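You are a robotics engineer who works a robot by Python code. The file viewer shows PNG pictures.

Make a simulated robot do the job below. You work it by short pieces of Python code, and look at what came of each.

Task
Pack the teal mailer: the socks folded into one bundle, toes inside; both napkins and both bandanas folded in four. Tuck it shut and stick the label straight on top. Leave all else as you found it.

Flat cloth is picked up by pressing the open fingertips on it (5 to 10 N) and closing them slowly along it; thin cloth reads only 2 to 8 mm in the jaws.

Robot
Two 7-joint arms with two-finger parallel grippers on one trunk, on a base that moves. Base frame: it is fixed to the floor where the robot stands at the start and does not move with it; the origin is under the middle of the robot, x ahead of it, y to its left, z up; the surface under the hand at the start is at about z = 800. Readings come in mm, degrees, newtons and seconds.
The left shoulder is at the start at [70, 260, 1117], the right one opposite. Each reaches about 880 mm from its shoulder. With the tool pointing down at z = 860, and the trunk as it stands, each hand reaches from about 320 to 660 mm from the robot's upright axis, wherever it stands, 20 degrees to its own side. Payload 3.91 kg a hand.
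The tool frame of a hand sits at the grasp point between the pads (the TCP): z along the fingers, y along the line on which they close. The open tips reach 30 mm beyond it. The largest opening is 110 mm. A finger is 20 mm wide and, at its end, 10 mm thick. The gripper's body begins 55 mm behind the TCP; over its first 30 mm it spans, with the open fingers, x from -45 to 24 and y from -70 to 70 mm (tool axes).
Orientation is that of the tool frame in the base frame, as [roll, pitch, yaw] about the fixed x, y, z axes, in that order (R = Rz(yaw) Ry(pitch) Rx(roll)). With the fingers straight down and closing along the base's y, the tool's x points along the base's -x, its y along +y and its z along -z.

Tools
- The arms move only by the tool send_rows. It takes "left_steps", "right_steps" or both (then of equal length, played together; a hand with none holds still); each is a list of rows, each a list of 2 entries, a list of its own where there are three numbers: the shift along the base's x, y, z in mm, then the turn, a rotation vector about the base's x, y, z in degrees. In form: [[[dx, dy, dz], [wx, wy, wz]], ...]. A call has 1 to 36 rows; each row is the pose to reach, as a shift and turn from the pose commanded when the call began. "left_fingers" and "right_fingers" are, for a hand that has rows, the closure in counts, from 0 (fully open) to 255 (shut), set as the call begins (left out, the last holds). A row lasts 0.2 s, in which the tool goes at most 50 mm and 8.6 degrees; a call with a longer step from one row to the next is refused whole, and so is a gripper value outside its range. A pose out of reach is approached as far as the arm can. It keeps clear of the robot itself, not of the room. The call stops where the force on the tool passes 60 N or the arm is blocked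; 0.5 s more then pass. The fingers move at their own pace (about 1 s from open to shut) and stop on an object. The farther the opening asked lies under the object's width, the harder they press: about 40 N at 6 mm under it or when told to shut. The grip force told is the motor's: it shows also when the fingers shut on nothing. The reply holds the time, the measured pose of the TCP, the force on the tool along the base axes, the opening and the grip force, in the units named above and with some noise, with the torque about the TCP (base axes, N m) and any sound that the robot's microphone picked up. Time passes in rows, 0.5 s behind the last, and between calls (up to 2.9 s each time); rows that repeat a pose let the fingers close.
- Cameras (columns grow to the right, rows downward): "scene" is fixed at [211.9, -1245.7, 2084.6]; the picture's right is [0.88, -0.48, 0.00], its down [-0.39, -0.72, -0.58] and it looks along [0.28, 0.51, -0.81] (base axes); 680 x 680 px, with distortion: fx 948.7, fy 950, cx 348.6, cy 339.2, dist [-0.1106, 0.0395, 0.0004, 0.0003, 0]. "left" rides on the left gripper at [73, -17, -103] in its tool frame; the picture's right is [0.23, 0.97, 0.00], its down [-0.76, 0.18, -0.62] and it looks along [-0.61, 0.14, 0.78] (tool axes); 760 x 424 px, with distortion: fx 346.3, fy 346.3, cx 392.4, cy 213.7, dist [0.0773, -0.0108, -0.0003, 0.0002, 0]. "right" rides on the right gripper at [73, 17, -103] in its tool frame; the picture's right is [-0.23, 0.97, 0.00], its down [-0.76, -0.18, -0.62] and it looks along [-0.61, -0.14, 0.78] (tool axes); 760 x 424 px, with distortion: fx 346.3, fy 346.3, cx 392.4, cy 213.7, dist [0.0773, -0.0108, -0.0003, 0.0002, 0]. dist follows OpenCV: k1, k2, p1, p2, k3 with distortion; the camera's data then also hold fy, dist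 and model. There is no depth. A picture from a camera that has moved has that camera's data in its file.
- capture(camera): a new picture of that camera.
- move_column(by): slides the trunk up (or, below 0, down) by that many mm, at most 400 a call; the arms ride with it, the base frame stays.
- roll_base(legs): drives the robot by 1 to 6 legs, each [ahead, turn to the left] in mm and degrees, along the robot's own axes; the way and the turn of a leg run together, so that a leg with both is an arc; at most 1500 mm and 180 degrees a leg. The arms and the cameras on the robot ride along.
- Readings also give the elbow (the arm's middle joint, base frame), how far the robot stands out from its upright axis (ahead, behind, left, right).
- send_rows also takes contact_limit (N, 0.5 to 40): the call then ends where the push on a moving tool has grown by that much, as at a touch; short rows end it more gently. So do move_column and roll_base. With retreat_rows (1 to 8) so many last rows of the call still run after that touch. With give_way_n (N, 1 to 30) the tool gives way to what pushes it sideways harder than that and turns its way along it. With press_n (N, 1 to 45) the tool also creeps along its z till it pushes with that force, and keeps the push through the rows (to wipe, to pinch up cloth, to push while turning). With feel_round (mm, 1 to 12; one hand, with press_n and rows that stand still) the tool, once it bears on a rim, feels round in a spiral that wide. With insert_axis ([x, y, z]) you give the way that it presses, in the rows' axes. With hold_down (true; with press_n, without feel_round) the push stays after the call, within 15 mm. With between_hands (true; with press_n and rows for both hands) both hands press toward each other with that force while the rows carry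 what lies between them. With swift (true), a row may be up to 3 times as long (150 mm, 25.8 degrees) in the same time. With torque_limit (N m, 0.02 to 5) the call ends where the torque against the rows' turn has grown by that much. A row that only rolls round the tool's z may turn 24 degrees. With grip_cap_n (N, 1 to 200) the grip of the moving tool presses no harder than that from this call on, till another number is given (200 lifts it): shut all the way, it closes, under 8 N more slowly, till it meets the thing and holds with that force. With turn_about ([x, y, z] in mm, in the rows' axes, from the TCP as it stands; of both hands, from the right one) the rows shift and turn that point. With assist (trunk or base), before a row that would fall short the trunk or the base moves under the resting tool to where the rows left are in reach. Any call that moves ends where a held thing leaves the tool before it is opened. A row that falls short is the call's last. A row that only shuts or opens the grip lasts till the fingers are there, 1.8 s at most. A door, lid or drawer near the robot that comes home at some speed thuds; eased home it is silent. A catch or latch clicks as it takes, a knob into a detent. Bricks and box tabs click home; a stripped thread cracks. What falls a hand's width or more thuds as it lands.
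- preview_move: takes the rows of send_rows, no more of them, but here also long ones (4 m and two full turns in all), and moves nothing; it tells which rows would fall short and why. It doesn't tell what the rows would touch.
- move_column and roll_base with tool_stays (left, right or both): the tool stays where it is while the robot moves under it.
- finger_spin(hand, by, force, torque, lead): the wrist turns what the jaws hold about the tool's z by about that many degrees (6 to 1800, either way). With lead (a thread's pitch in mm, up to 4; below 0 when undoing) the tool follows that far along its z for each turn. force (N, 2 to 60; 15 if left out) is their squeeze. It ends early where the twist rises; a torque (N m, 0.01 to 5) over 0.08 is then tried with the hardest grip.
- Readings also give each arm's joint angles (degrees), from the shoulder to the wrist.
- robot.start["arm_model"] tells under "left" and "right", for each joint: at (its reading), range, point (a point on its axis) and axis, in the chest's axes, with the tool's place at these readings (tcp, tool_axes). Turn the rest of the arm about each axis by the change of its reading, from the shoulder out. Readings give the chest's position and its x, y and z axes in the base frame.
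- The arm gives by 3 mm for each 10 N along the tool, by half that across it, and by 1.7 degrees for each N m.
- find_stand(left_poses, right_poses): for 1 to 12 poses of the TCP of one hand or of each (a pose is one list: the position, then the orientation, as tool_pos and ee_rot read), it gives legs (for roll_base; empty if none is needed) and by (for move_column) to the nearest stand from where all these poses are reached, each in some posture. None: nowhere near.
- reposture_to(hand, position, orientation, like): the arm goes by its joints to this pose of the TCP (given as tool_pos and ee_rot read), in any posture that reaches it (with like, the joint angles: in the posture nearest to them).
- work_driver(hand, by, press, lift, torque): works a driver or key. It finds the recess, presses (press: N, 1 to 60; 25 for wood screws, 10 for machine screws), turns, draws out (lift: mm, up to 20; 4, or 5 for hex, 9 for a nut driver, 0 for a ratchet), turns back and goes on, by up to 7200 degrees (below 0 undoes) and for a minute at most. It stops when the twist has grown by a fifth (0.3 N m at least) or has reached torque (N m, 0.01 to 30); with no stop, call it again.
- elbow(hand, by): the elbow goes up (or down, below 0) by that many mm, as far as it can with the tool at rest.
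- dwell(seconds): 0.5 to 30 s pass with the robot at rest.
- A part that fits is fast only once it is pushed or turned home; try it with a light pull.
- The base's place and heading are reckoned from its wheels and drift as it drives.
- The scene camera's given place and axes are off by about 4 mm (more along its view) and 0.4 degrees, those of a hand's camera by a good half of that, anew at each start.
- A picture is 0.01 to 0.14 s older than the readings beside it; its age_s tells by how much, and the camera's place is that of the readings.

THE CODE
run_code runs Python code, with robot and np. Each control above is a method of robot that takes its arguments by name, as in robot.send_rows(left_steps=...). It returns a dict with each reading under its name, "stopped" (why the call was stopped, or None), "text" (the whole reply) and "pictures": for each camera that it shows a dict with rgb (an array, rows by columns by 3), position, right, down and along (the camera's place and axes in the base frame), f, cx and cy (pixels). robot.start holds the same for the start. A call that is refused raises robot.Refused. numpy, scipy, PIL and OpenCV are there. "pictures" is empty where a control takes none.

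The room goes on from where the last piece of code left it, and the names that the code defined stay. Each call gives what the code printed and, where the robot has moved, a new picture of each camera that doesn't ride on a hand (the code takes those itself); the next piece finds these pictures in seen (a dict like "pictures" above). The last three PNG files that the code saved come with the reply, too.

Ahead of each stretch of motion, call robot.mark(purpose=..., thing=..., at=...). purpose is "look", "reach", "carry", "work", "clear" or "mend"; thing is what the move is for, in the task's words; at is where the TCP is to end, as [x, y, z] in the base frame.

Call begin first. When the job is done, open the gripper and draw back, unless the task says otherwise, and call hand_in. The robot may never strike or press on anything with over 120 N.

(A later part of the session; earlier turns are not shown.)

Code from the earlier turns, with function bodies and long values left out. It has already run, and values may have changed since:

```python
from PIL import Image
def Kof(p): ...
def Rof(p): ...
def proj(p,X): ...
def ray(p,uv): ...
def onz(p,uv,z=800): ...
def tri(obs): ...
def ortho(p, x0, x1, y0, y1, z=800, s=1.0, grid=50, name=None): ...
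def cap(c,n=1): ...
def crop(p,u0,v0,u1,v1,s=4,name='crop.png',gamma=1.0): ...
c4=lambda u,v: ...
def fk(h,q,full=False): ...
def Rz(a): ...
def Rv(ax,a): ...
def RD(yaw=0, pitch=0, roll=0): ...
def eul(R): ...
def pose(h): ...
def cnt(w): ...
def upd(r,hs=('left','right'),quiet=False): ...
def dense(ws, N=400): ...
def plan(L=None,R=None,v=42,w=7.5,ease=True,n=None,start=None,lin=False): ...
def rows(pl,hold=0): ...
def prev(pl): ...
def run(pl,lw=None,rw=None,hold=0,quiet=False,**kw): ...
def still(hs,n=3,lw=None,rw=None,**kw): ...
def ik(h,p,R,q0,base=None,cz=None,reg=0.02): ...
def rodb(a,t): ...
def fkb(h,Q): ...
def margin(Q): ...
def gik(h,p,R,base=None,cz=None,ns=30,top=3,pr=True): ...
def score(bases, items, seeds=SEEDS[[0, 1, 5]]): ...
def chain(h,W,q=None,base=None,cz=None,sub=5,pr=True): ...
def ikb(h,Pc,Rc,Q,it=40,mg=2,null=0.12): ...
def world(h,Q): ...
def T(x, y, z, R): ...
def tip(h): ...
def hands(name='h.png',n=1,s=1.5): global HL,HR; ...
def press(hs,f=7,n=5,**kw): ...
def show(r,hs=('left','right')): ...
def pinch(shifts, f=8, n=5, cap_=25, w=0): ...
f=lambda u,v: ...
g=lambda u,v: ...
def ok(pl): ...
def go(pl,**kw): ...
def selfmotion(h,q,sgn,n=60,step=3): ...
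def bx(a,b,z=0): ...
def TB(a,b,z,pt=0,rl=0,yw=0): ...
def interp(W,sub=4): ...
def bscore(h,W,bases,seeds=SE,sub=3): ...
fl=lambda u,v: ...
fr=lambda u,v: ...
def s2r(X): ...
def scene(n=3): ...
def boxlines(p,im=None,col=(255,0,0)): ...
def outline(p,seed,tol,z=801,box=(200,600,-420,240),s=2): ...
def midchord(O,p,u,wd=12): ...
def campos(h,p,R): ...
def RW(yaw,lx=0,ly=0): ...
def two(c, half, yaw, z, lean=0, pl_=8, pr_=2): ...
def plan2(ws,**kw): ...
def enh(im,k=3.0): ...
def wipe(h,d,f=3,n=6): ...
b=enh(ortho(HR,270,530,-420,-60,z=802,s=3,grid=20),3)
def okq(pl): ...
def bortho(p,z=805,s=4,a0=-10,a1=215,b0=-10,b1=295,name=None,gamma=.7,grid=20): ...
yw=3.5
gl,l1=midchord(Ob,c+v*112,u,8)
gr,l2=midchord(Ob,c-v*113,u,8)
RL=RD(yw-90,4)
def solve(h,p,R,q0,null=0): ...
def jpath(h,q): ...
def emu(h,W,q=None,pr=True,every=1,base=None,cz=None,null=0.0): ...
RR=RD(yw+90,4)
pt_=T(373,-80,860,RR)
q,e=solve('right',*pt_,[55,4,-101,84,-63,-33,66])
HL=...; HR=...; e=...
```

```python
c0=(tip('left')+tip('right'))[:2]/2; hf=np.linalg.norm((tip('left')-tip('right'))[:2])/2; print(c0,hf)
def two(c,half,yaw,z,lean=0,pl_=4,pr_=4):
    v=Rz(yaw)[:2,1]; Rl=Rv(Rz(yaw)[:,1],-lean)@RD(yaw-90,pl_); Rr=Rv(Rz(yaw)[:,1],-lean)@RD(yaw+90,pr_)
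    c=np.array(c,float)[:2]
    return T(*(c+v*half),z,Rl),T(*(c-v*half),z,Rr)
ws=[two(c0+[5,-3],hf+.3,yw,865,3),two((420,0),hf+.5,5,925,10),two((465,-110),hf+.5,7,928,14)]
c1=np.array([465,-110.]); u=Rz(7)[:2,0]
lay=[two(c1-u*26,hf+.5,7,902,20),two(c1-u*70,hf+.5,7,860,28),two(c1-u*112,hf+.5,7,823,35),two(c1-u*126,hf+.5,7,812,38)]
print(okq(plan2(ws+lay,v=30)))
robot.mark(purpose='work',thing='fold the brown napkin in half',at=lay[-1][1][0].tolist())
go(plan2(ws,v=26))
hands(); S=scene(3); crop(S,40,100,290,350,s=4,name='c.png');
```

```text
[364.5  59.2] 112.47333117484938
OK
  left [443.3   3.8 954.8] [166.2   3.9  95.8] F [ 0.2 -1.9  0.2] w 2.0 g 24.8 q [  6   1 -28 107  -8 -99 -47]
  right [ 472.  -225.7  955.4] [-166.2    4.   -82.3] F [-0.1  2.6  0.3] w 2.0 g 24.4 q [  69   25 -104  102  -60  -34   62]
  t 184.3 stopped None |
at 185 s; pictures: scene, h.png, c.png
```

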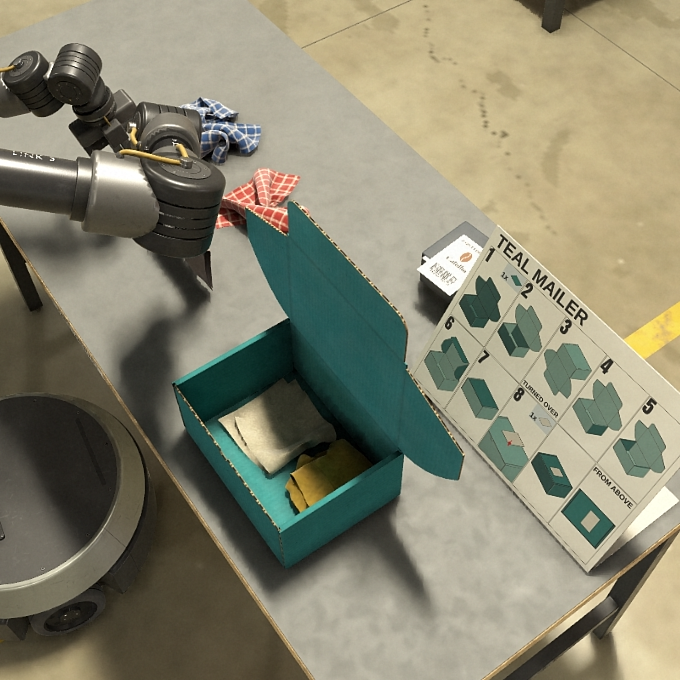

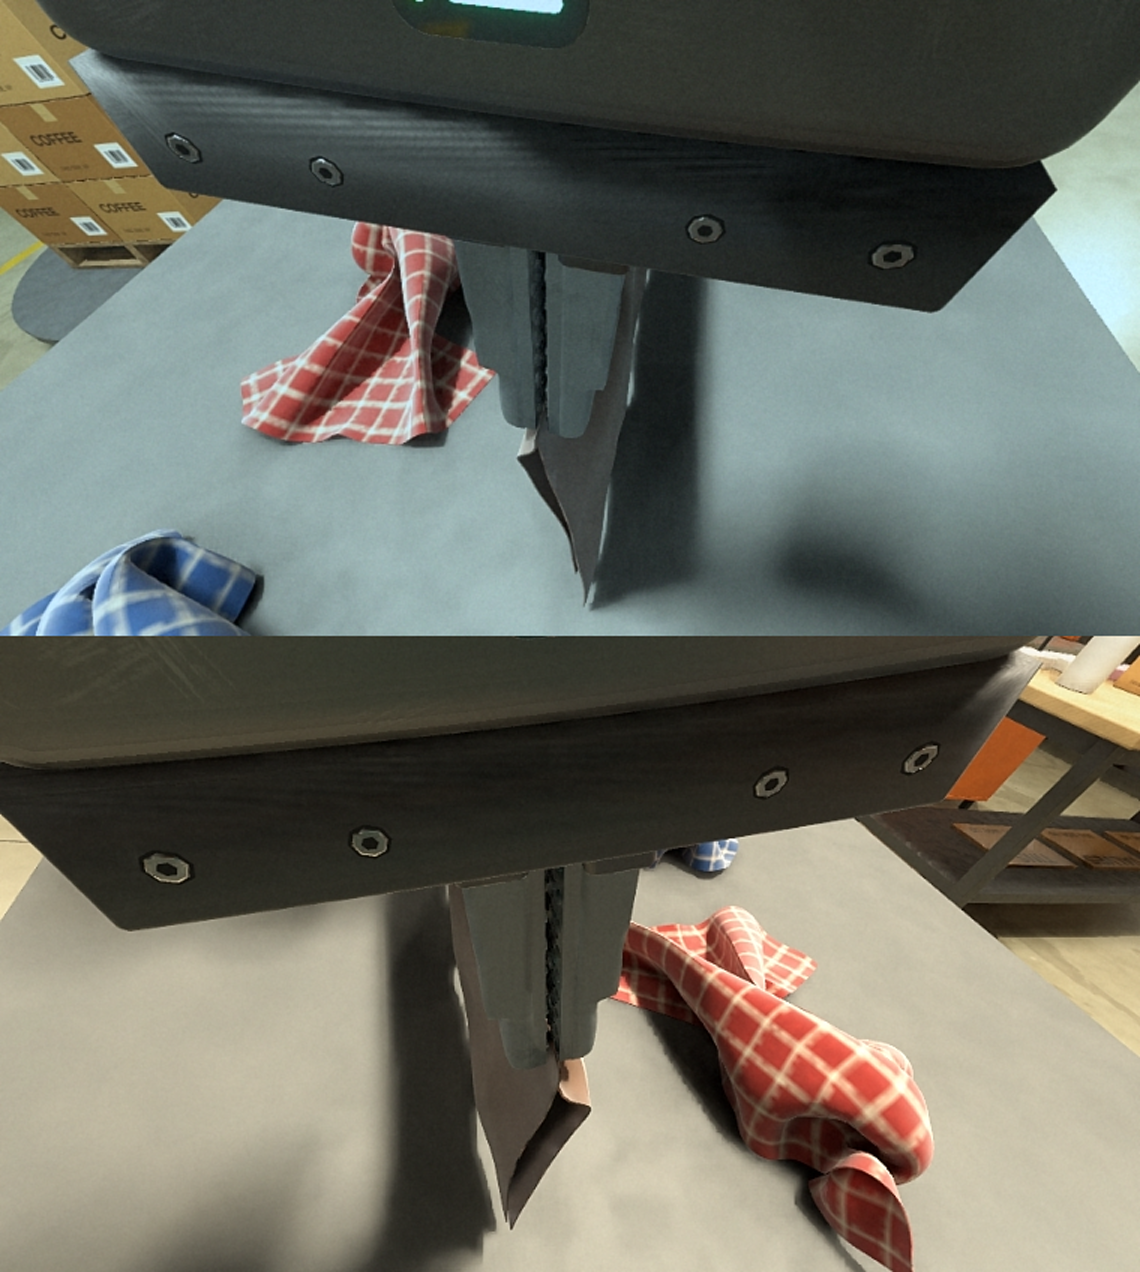

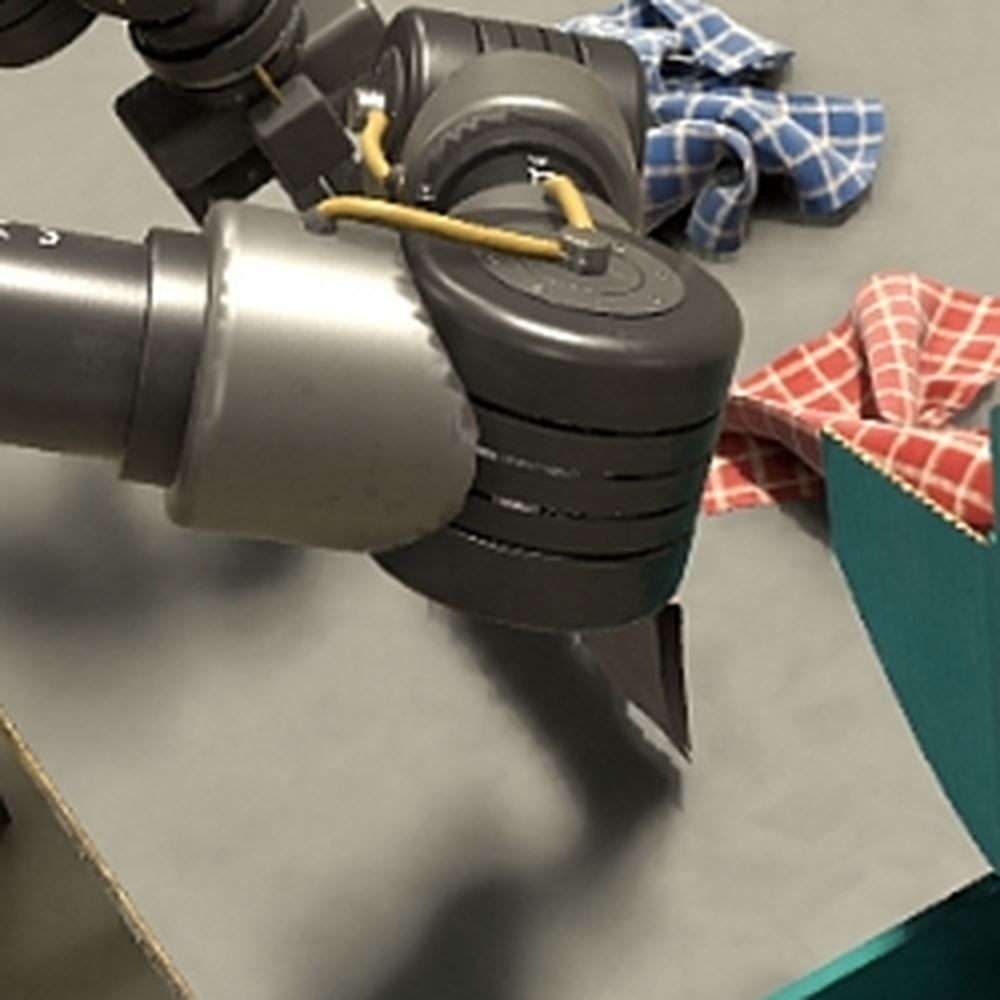

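```python
go(plan2(lay,v=20))
robot.mark(purpose='clear',thing='brown napkin',at=T(330,-130,890,RD(7,6))[0].tolist())
still(('left','right'),1,lw=14,rw=14,grip_cap_n=200)
a=two(c1-u*150,hf+1,7,838,38)
go(plan2([a],v=25))
robot.mark(purpose='reach',thing='brown napkin, middle of the strip',at=T(398,-118,802,RD(7,3))[0].tolist())
go(plan(L=[T(300,50,880,RW(-70,25,-4)),T(340,170,905,RW(-45,18,-6)),T(370,210,915,RW(-30,18,-6))],R=[T(325,-225,880,RW(80,26,3)),T(335,-160,895,RW(35,12,0)),T(345,-128,885,RD(7,5))],v=40,w=8),rw=90)
HR=cap('right',4); S=scene(3)
a=ortho(S,290,510,-290,50,z=802,s=3,grid=20); b=ortho(HR,290,510,-290,50,z=802,s=3,grid=20)
Image.fromarray(np.vstack([a,b])).save('ol.png')
```

```text
left [307.5 -14.1 836.5] [141.9   3.6  94.7] F [0.2 0.5 0. ] w 2.0 g 25.4 q [  46    8 -138   99   21  -88   33]
  right [ 335.5 -242.7  835.9] [-142.     2.9  -80.4] F [-0.1  0.   0.2] w 2.0 g 23.7 q [  48   22 -146  102   53  -66   -7]
  t 187.2 stopped None | 
  left [308.1 -13.7 836. ] [142.    3.6  94.7] F [-0.1  0.9  0.3] w 13.9 g 0.3 q [  46    8 -138   99   21  -88   33]
  right [ 336.2 -242.6  835.6] [-142.1    2.9  -80.4] F [-0.3 -0.4  0.2] w 13.9 g 0.0 q [  48   23 -146  102   53  -66   -6]
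  t 187.9 stopped None | 
  left [282.8 -15.5 862.8] [141.8   3.2  94.7] F [0.1 0.9 0.2] w 13.9 g 0.0 q [  48    5 -142  106   22  -96   36]
  right [ 312.1 -245.2  862.8] [-142.     3.3  -80.9] F [ 0.1 -0.3  0.2] w 13.9 g 0.1 q [  43   23 -146  108   76  -67  -30]
  t 188.8 stopped None | 
PREVIEW: right hand would fall short: row 10 (row 10: the arm would meet the robot's body; short by 9.0 mm and 7.0 degrees; another posture of the arm reaches the last pose; with assist the robot looks for a place from which the rows are in reach)
Traceback (most recent call last):
  File "code71", line 8, in <module>
    go(plan(L=[T(300,50,880,RW(-70,25,-4)),T(340,170,905,RW(-45,18,-6)),T(370,210,915,RW(-30,18,-6))],R=[T(325,-225,880,RW(80,26,3)),T(335,-160,895,RW(35,12,0)),T(345,-128,885,RD(7,5))],v=40,w=8),rw=90)
    ~~^^^^^^^^^^^^^^^^^^^^^^^^^^^^^^^^^^^^^^^^^^^^^^^^^^^^^^^^^^^^^^^^^^^^^^^^^^^^^^^^^^^^^^^^^^^^^^^^^^^^^^^^^^^^^^^^^^^^^^^^^^^^^^^^^^^^^^^^^^^^^^^^^^^^^^^^^^^^^^^^^^^^^^^^^^^^^^^^^^^^^^^^^^^^^^^^^^^^
  File "code24", line 10, in go
    if not ok(pl): raise RuntimeError('not in reach')
                   ^^^^^^^^^^^^^^^^^^^^^^^^^^^^^^^^^^
RuntimeError: not in reach
at 189 s; pictures: scene
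```

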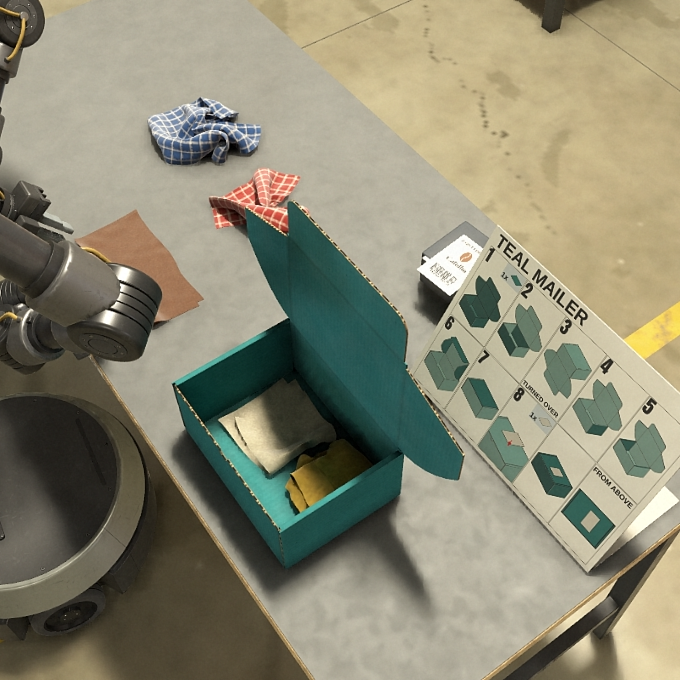

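```python
cands={
'a':[T(370,-222,850,RW(92,22,3)),T(395,-185,850,RW(60,6,3)),T(385,-128,845,RD(7,2))],
'b':[T(380,-222,845,RW(97,15,4)),T(410,-190,850,RW(70,2,6)),T(392,-128,845,RD(7,2))],
'c':[T(360,-215,850,RW(75,18,8)),T(385,-170,850,RW(40,4,8)),T(385,-128,845,RD(7,2))],
'd':[T(350,-215,860,RW(80,20,12)),T(365,-170,870,RW(45,4,14)),T(370,-128,860,RD(7,2,6))]}
for k,W in cands.items():
    pl=plan(R=W+[T(398,-118,802,RD(7,2))],v=35,w=8); print(k,okq(pl)); emu('right',pl['right'],every=4)
```

```text
a OK
1 [  47   27 -138  111   51  -71  -13    0  303 -498 1171]
5 [   3   -1  -11   98  -84  -89   17    0  121 -331 1049]
9 [   4  -10   -5   93  -72  -98   30    0  125 -276 1056]
13 [   4   -9  -14   91  -57  -99   56    0  126 -278 1055]
16 [  12   -3  -31   77  -48  -86   71    0  173 -309 1062]
b OK
1 [  48   27 -140  111   50  -69  -13    0  306 -498 1174]
5 [  33   22  -64   96  -80  -55   52    0  275 -461 1130]
9 [  37   17  -64   87  -84  -49   82    0  303 -425 1138]
13 [  41   13  -73   86  -84  -48  120    0  323 -399 1149]
17 [  42    6  -80   75  -75  -48  140    0  328 -354 1148]
18 [  42    5  -81   71  -71  -47  136    0  325 -349 1146]
c OK
1 [  46   26 -142  111   60  -69  -16    0  301 -492 1166]
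5 [  29   30  -72  108  -59  -63   61    0  241 -507 1131]
9 [  31   19  -61   95  -81  -53   97    0  272 -441 1120]
13 [  42   11  -76   87  -84  -48  140    0  325 -388 1149]
16 [  42    5  -82   72  -71  -46  137    0  328 -349 1148]
d OK
1 [  46   26 -143  111   61  -68  -16    0  302 -493 1167]
5 [  42   34  -93  113  -46  -56   66    0  288 -527 1177]
9 [  44   27  -84  105  -65  -41  103    0  315 -486 1175]
13 [  44   18  -80   98  -76  -43  139    0  327 -431 1162]
17 [  44    5  -84   72  -70  -45  138    0  332 -349 1152]
at 189 s; pictures: scene
```

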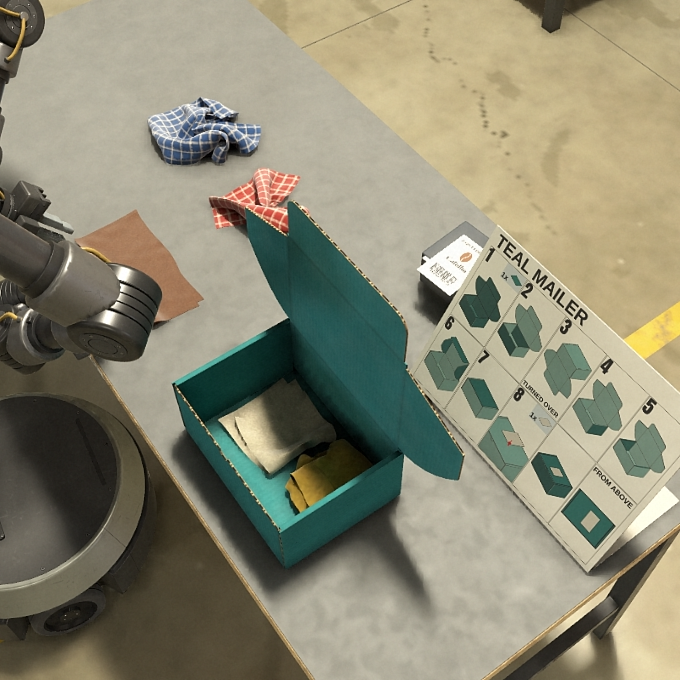

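```python
pl=plan(L=[T(330,30,865,RW(-75,18,-14)),T(380,120,885,RW(-58,8,-16)),T(410,170,900,RW(-45,8,-12))],R=[T(350,-215,860,RW(80,20,12)),T(360,-170,870,RW(45,4,14)),T(358,-128,868,RD(7,2,5))],v=40,w=8)
emu('left',pl['left'],every=4)
go(pl,rw=88)
HR=cap('right',4); S=scene(3)
a=ortho(S,290,510,-290,50,z=802,s=3,grid=20); b=ortho(HR,290,510,-290,50,z=802,s=3,grid=20)
Image.fromarray(np.vstack([a,b])).save('ol.png')
```

```text
1 [  49    9 -140  109   23  -91   34    0  341  219 1158]
5 [  13   32  -54  116  -58  -62   47    0  171  359 1105]
9 [  20   38  -45  111  -74  -44   68    0  202  395 1140]
13 [  23   41  -42  108  -79  -39   79    0  216  411 1160]
15 [  24   42  -42  108  -80  -40   83    0  219  413 1164]
  left [406.  175.8 931.7] [-177.    14.2  135.3] F [-0.2  0.2  0.6] w 13.9 g 0.1 q [ 31  46 -56 109 -71 -36  85]
  right [ 356.5 -130.5  898.3] [ 175.     2.  -172.8] F [-0.2 -0.3  0.4] w 87.5 g 0.0 q [ 52  12 -93  96 -76 -39 161]
  t 192.7 stopped None |
at 193 s; pictures: scene, ol.png
```

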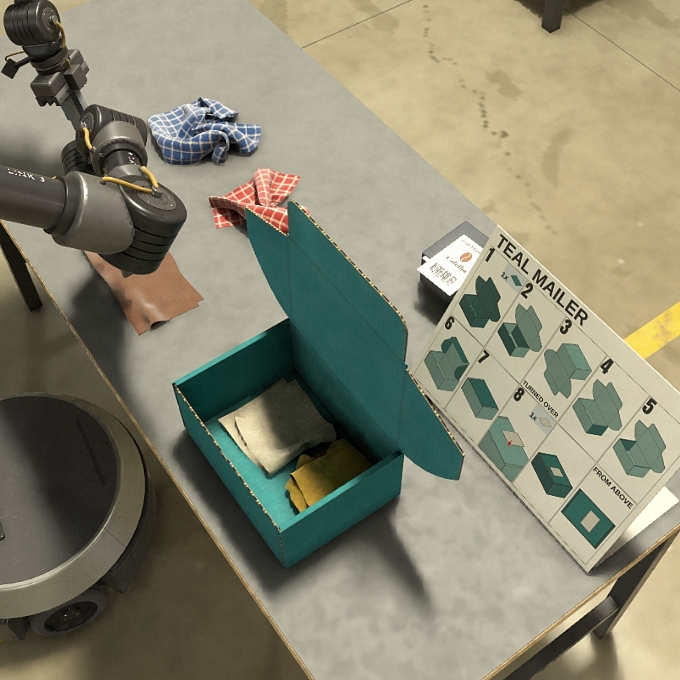

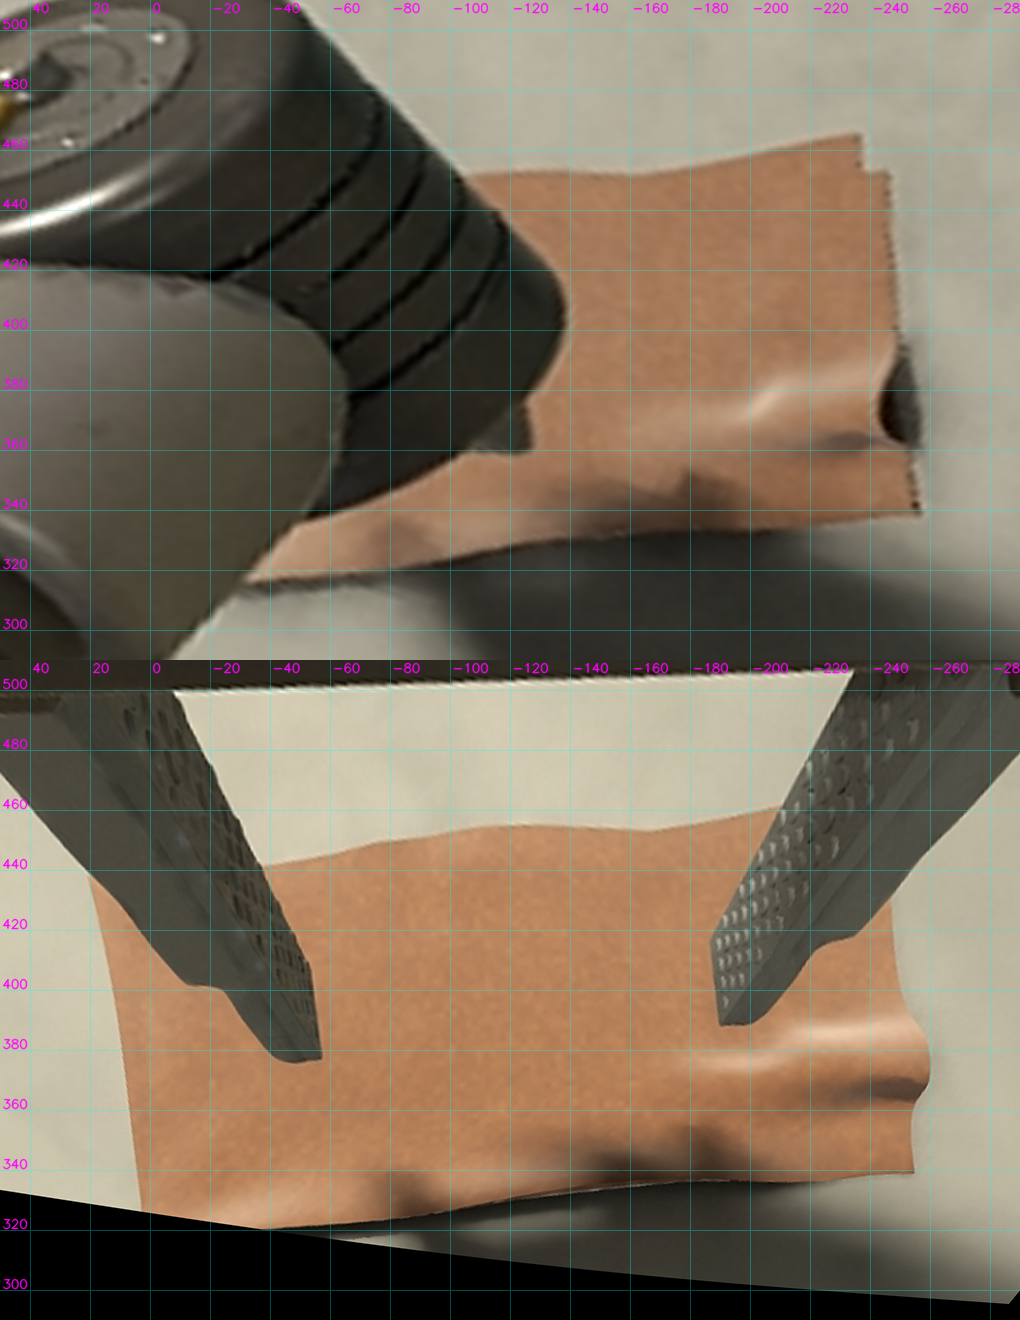

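```python
R2_=RD(6.6,2)
go(plan(R=[T(385,-121,835,RD(6.6,2,1)),T(392,-119,806,R2_)],v=25))
press(('right',),8,6)
press(('right',),8,3,rw=0,grip_cap_n=25)
hands('h0.png')
robot.mark(purpose='carry',thing='brown napkin into the mailer',at=TB(120,135,825,3,20)[0].tolist())
go(plan(R=[T(394,-124,860,RD(7,3,2)),T(405,-165,910,RD(8,4,6))],v=22))
hands(); S=scene(3); crop(S,40,140,270,360,s=5,name='c.png');
```

```text
right [ 391.1 -119.6  836.2] [ 180.     2.1 -173.2] F [0.  0.2 0.4] w 87.5 g 0.1 q [ 49   5 -96  75 -67 -38 147]
  t 194.0 stopped None | 
  right [ 391.7 -119.3  831.4] [ 180.     2.1 -173.3] F [-0.1  0.4  5.7] w 87.5 g 0.1 q [ 49   5 -96  74 -66 -38 146]
  t 195.4 stopped None | 
   tips [array([ 392.8, -119.2,  801.1])]
  right [ 391.6 -117.9  831.4] [ 179.9    1.9 -173.4] F [-1.6  0.4  8.5] w 3.0 g 24.9 q [ 49   5 -96  74 -66 -38 145]
  t 199.7 stopped None | 
   tips [array([ 392.6, -117.7,  801.1])]
  right [ 403.4 -169.5  937.4] [ 174.4    3.9 -171.8] F [0.  0.1 0.1] w 3.0 g 24.5 q [ 61  18 -96 101 -72 -32 159]
  t 201.6 stopped None |
at 204 s; pictures: scene, h0.png, h.png, c.png
```

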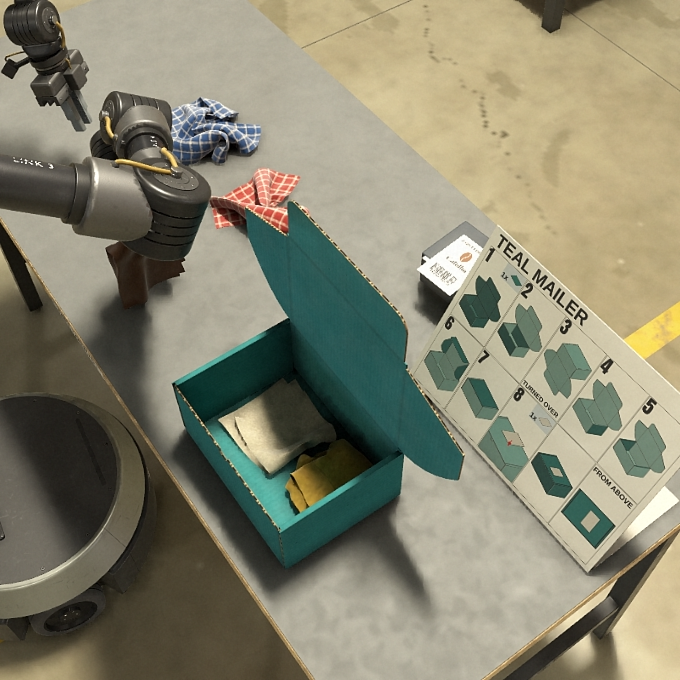

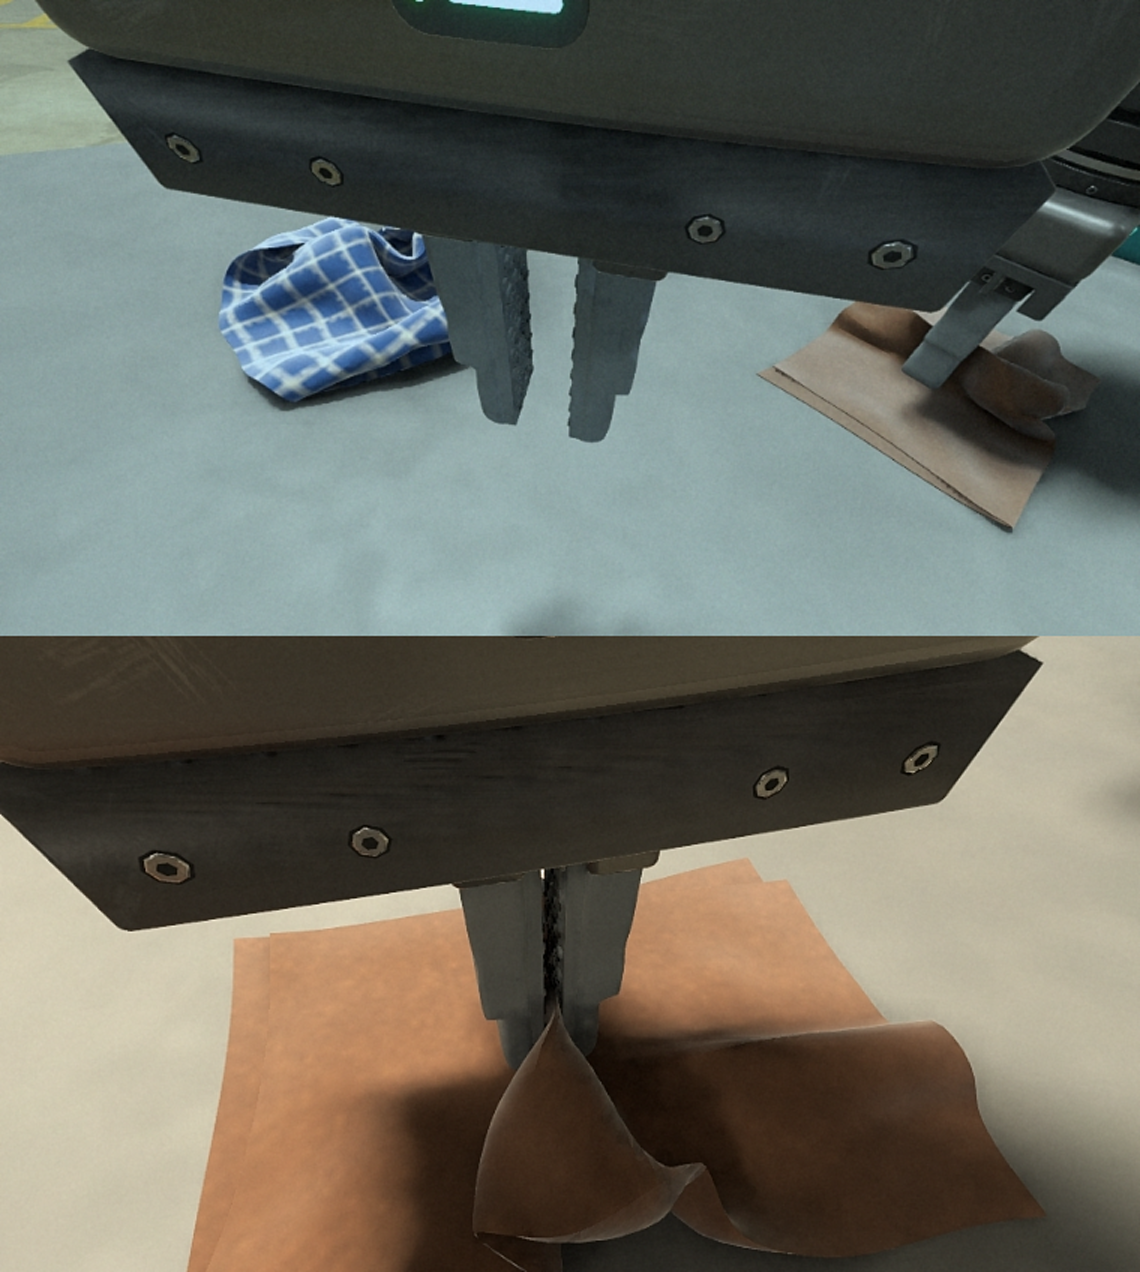

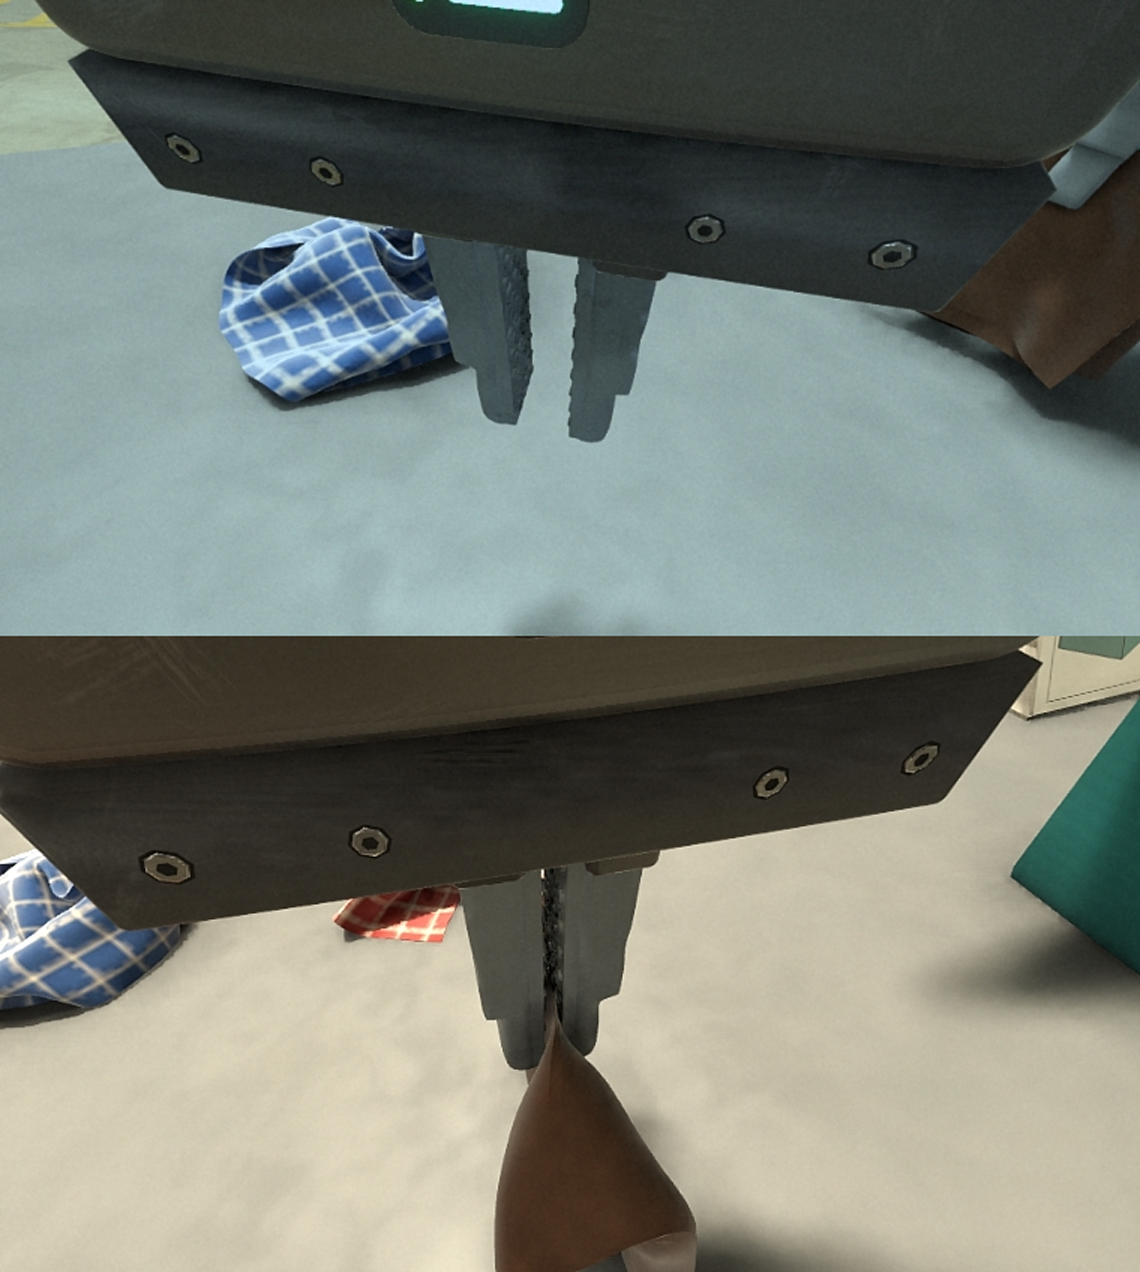

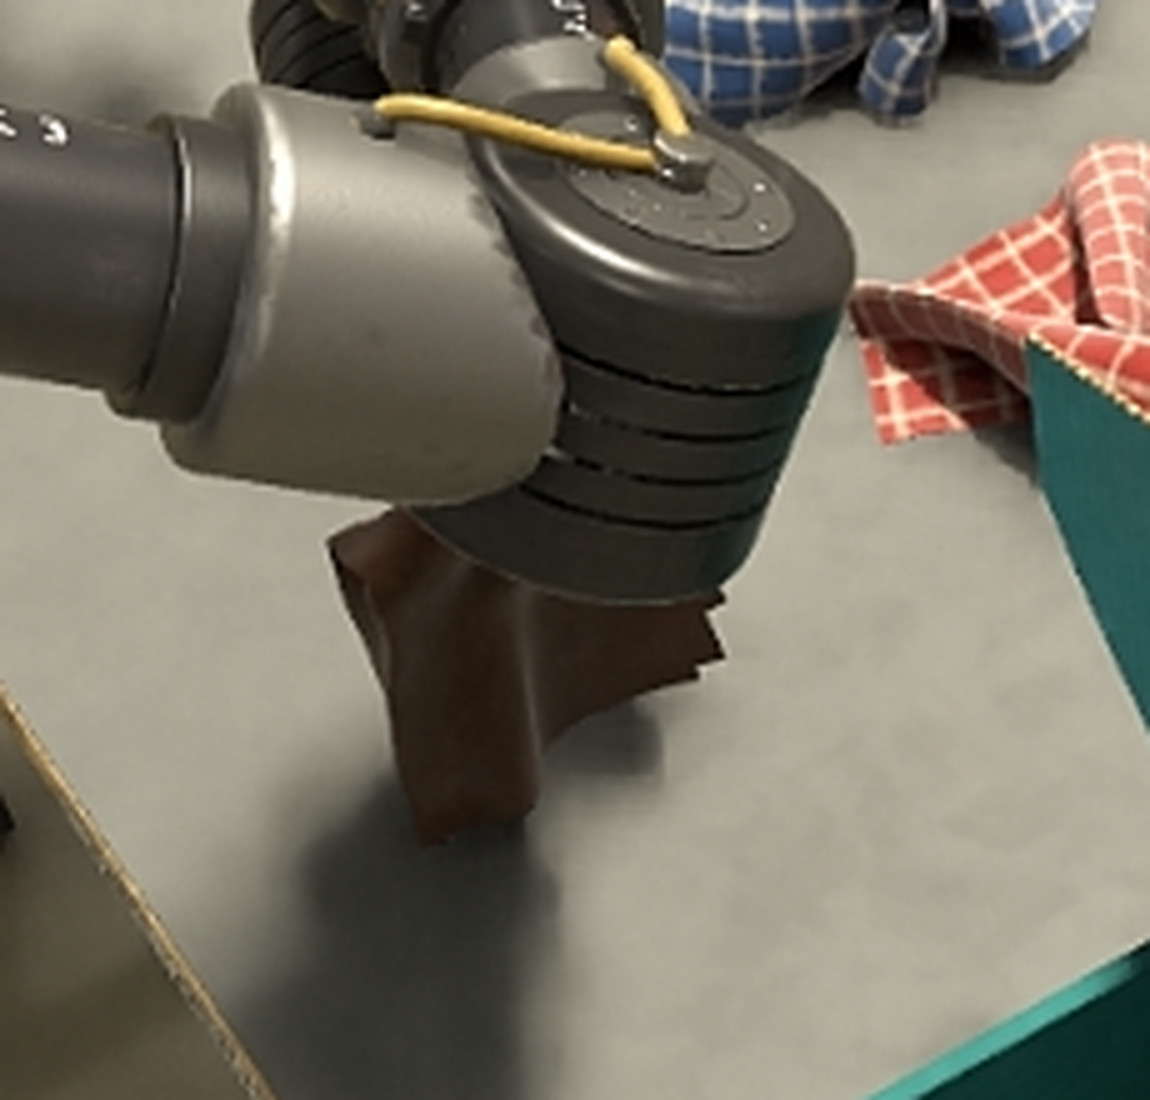

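```python
W=[TB(108,-150,935,5,7),TB(114,-40,962,6,8),TB(116,25,960,6,8),TB(117,62,935,5,8)]
W2=[TB(118,76,900,4,8),TB(118,86,864,3,10),TB(118,104,838,3,14),TB(118,126,822,3,20)]
print(okq(plan(R=W+W2,v=30)))
go(plan(R=W,v=24))
hands(); S=scene(3); crop(S,160,280,390,500,s=5,name='c.png',gamma=.7);
```

```text
OK
  right [ 460.5 -511.7  965.9] [ 171.9    5.2 -171.9] F [0.  0.2 0.4] w 3.0 g 24.7 q [ 63  60 -91  92 -58  -8 108]
  t 207.6 stopped None |
at 208 s; pictures: scene, h.png, c.png
```

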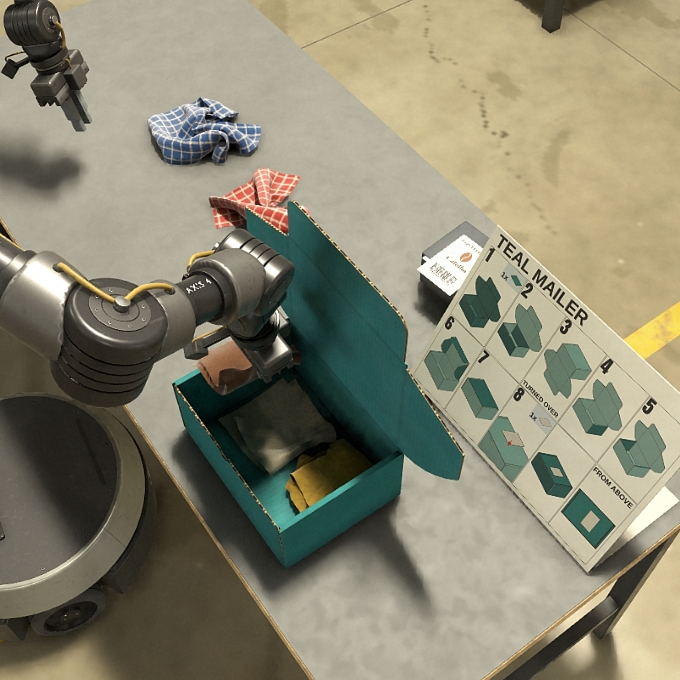

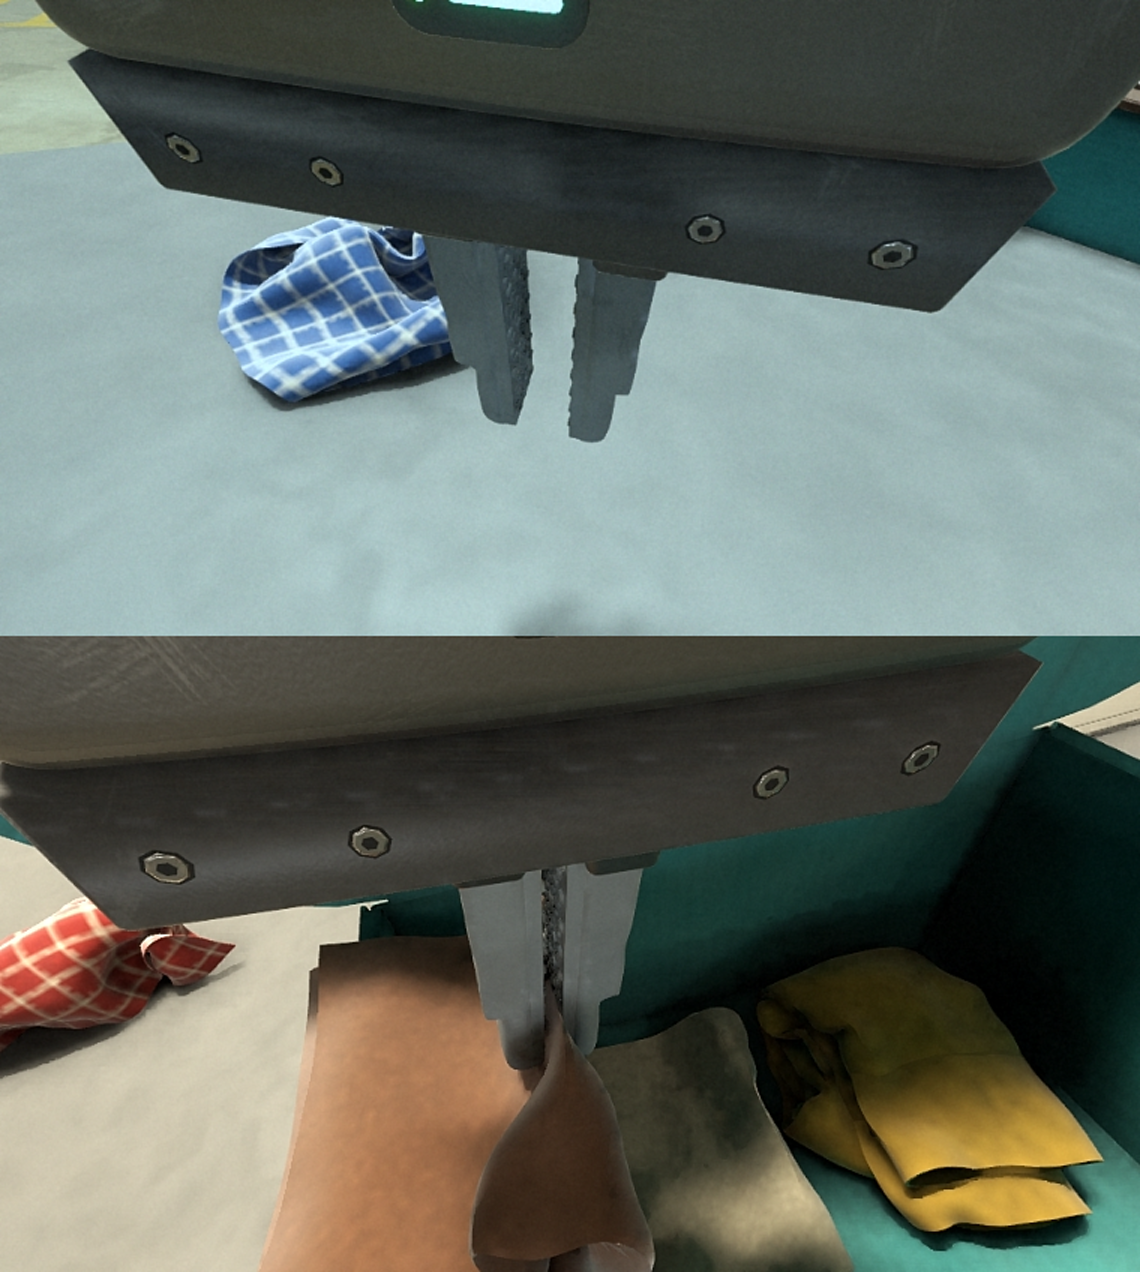

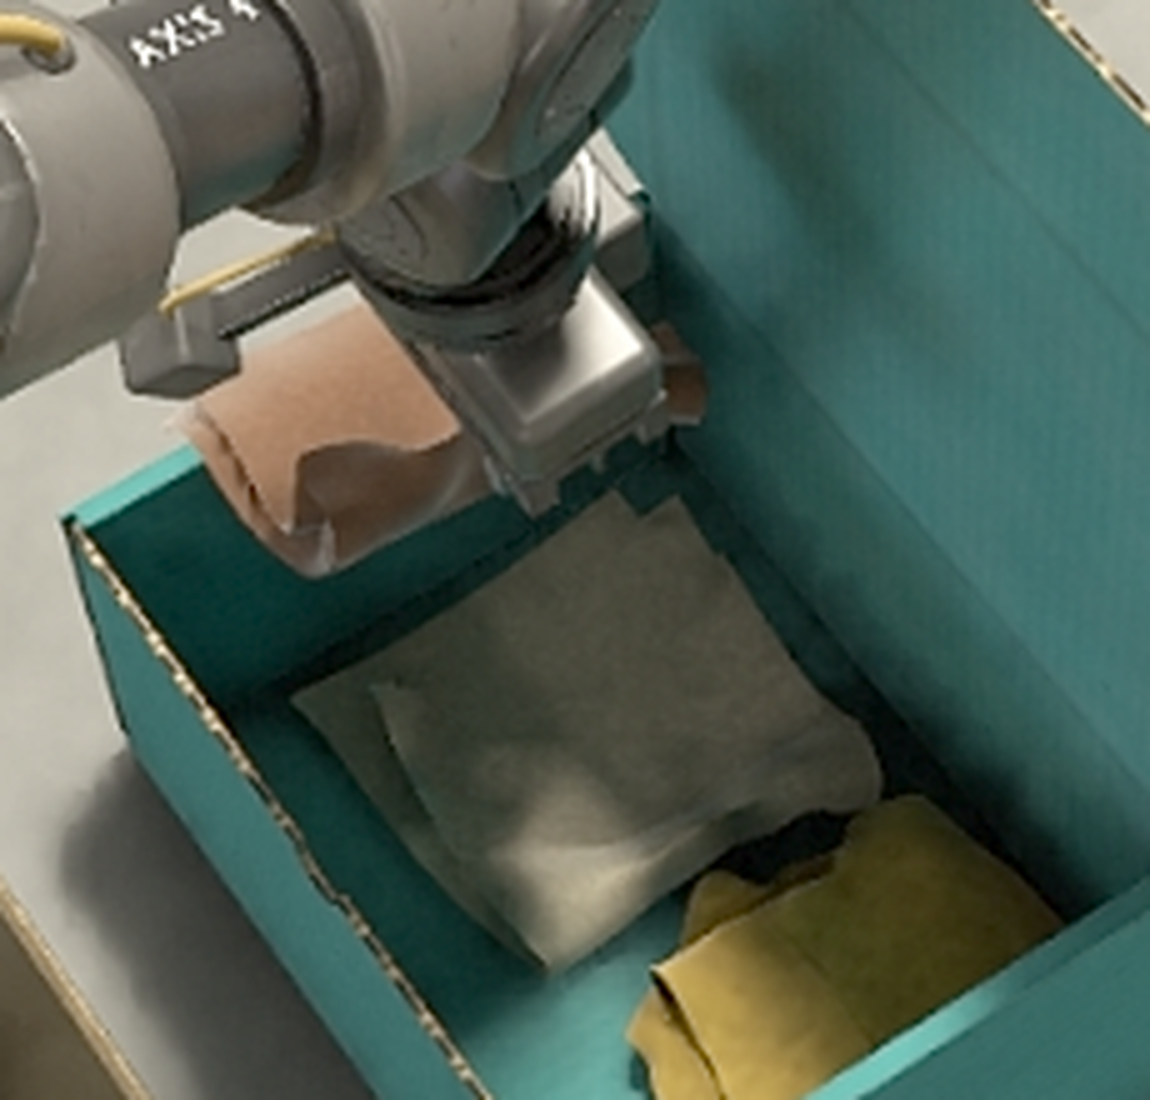

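```python
go(plan(R=W2[:3]+[TB(118,120,824,3,19)],v=14))
hands(); S=scene(3); Image.fromarray(np.vstack([bortho(S,812,3.5),bortho(HR,812,3.5)])).save('ol.png')
```

```text
right [ 473.6 -574.   852.5] [ 161.1    2.8 -171.8] F [-0.2  0.2  0.2] w 3.0 g 24.7 q [ 55  47 -98  47 -48  23  84]
  t 210.2 stopped None |
at 211 s; pictures: scene, h.png, ol.png
```

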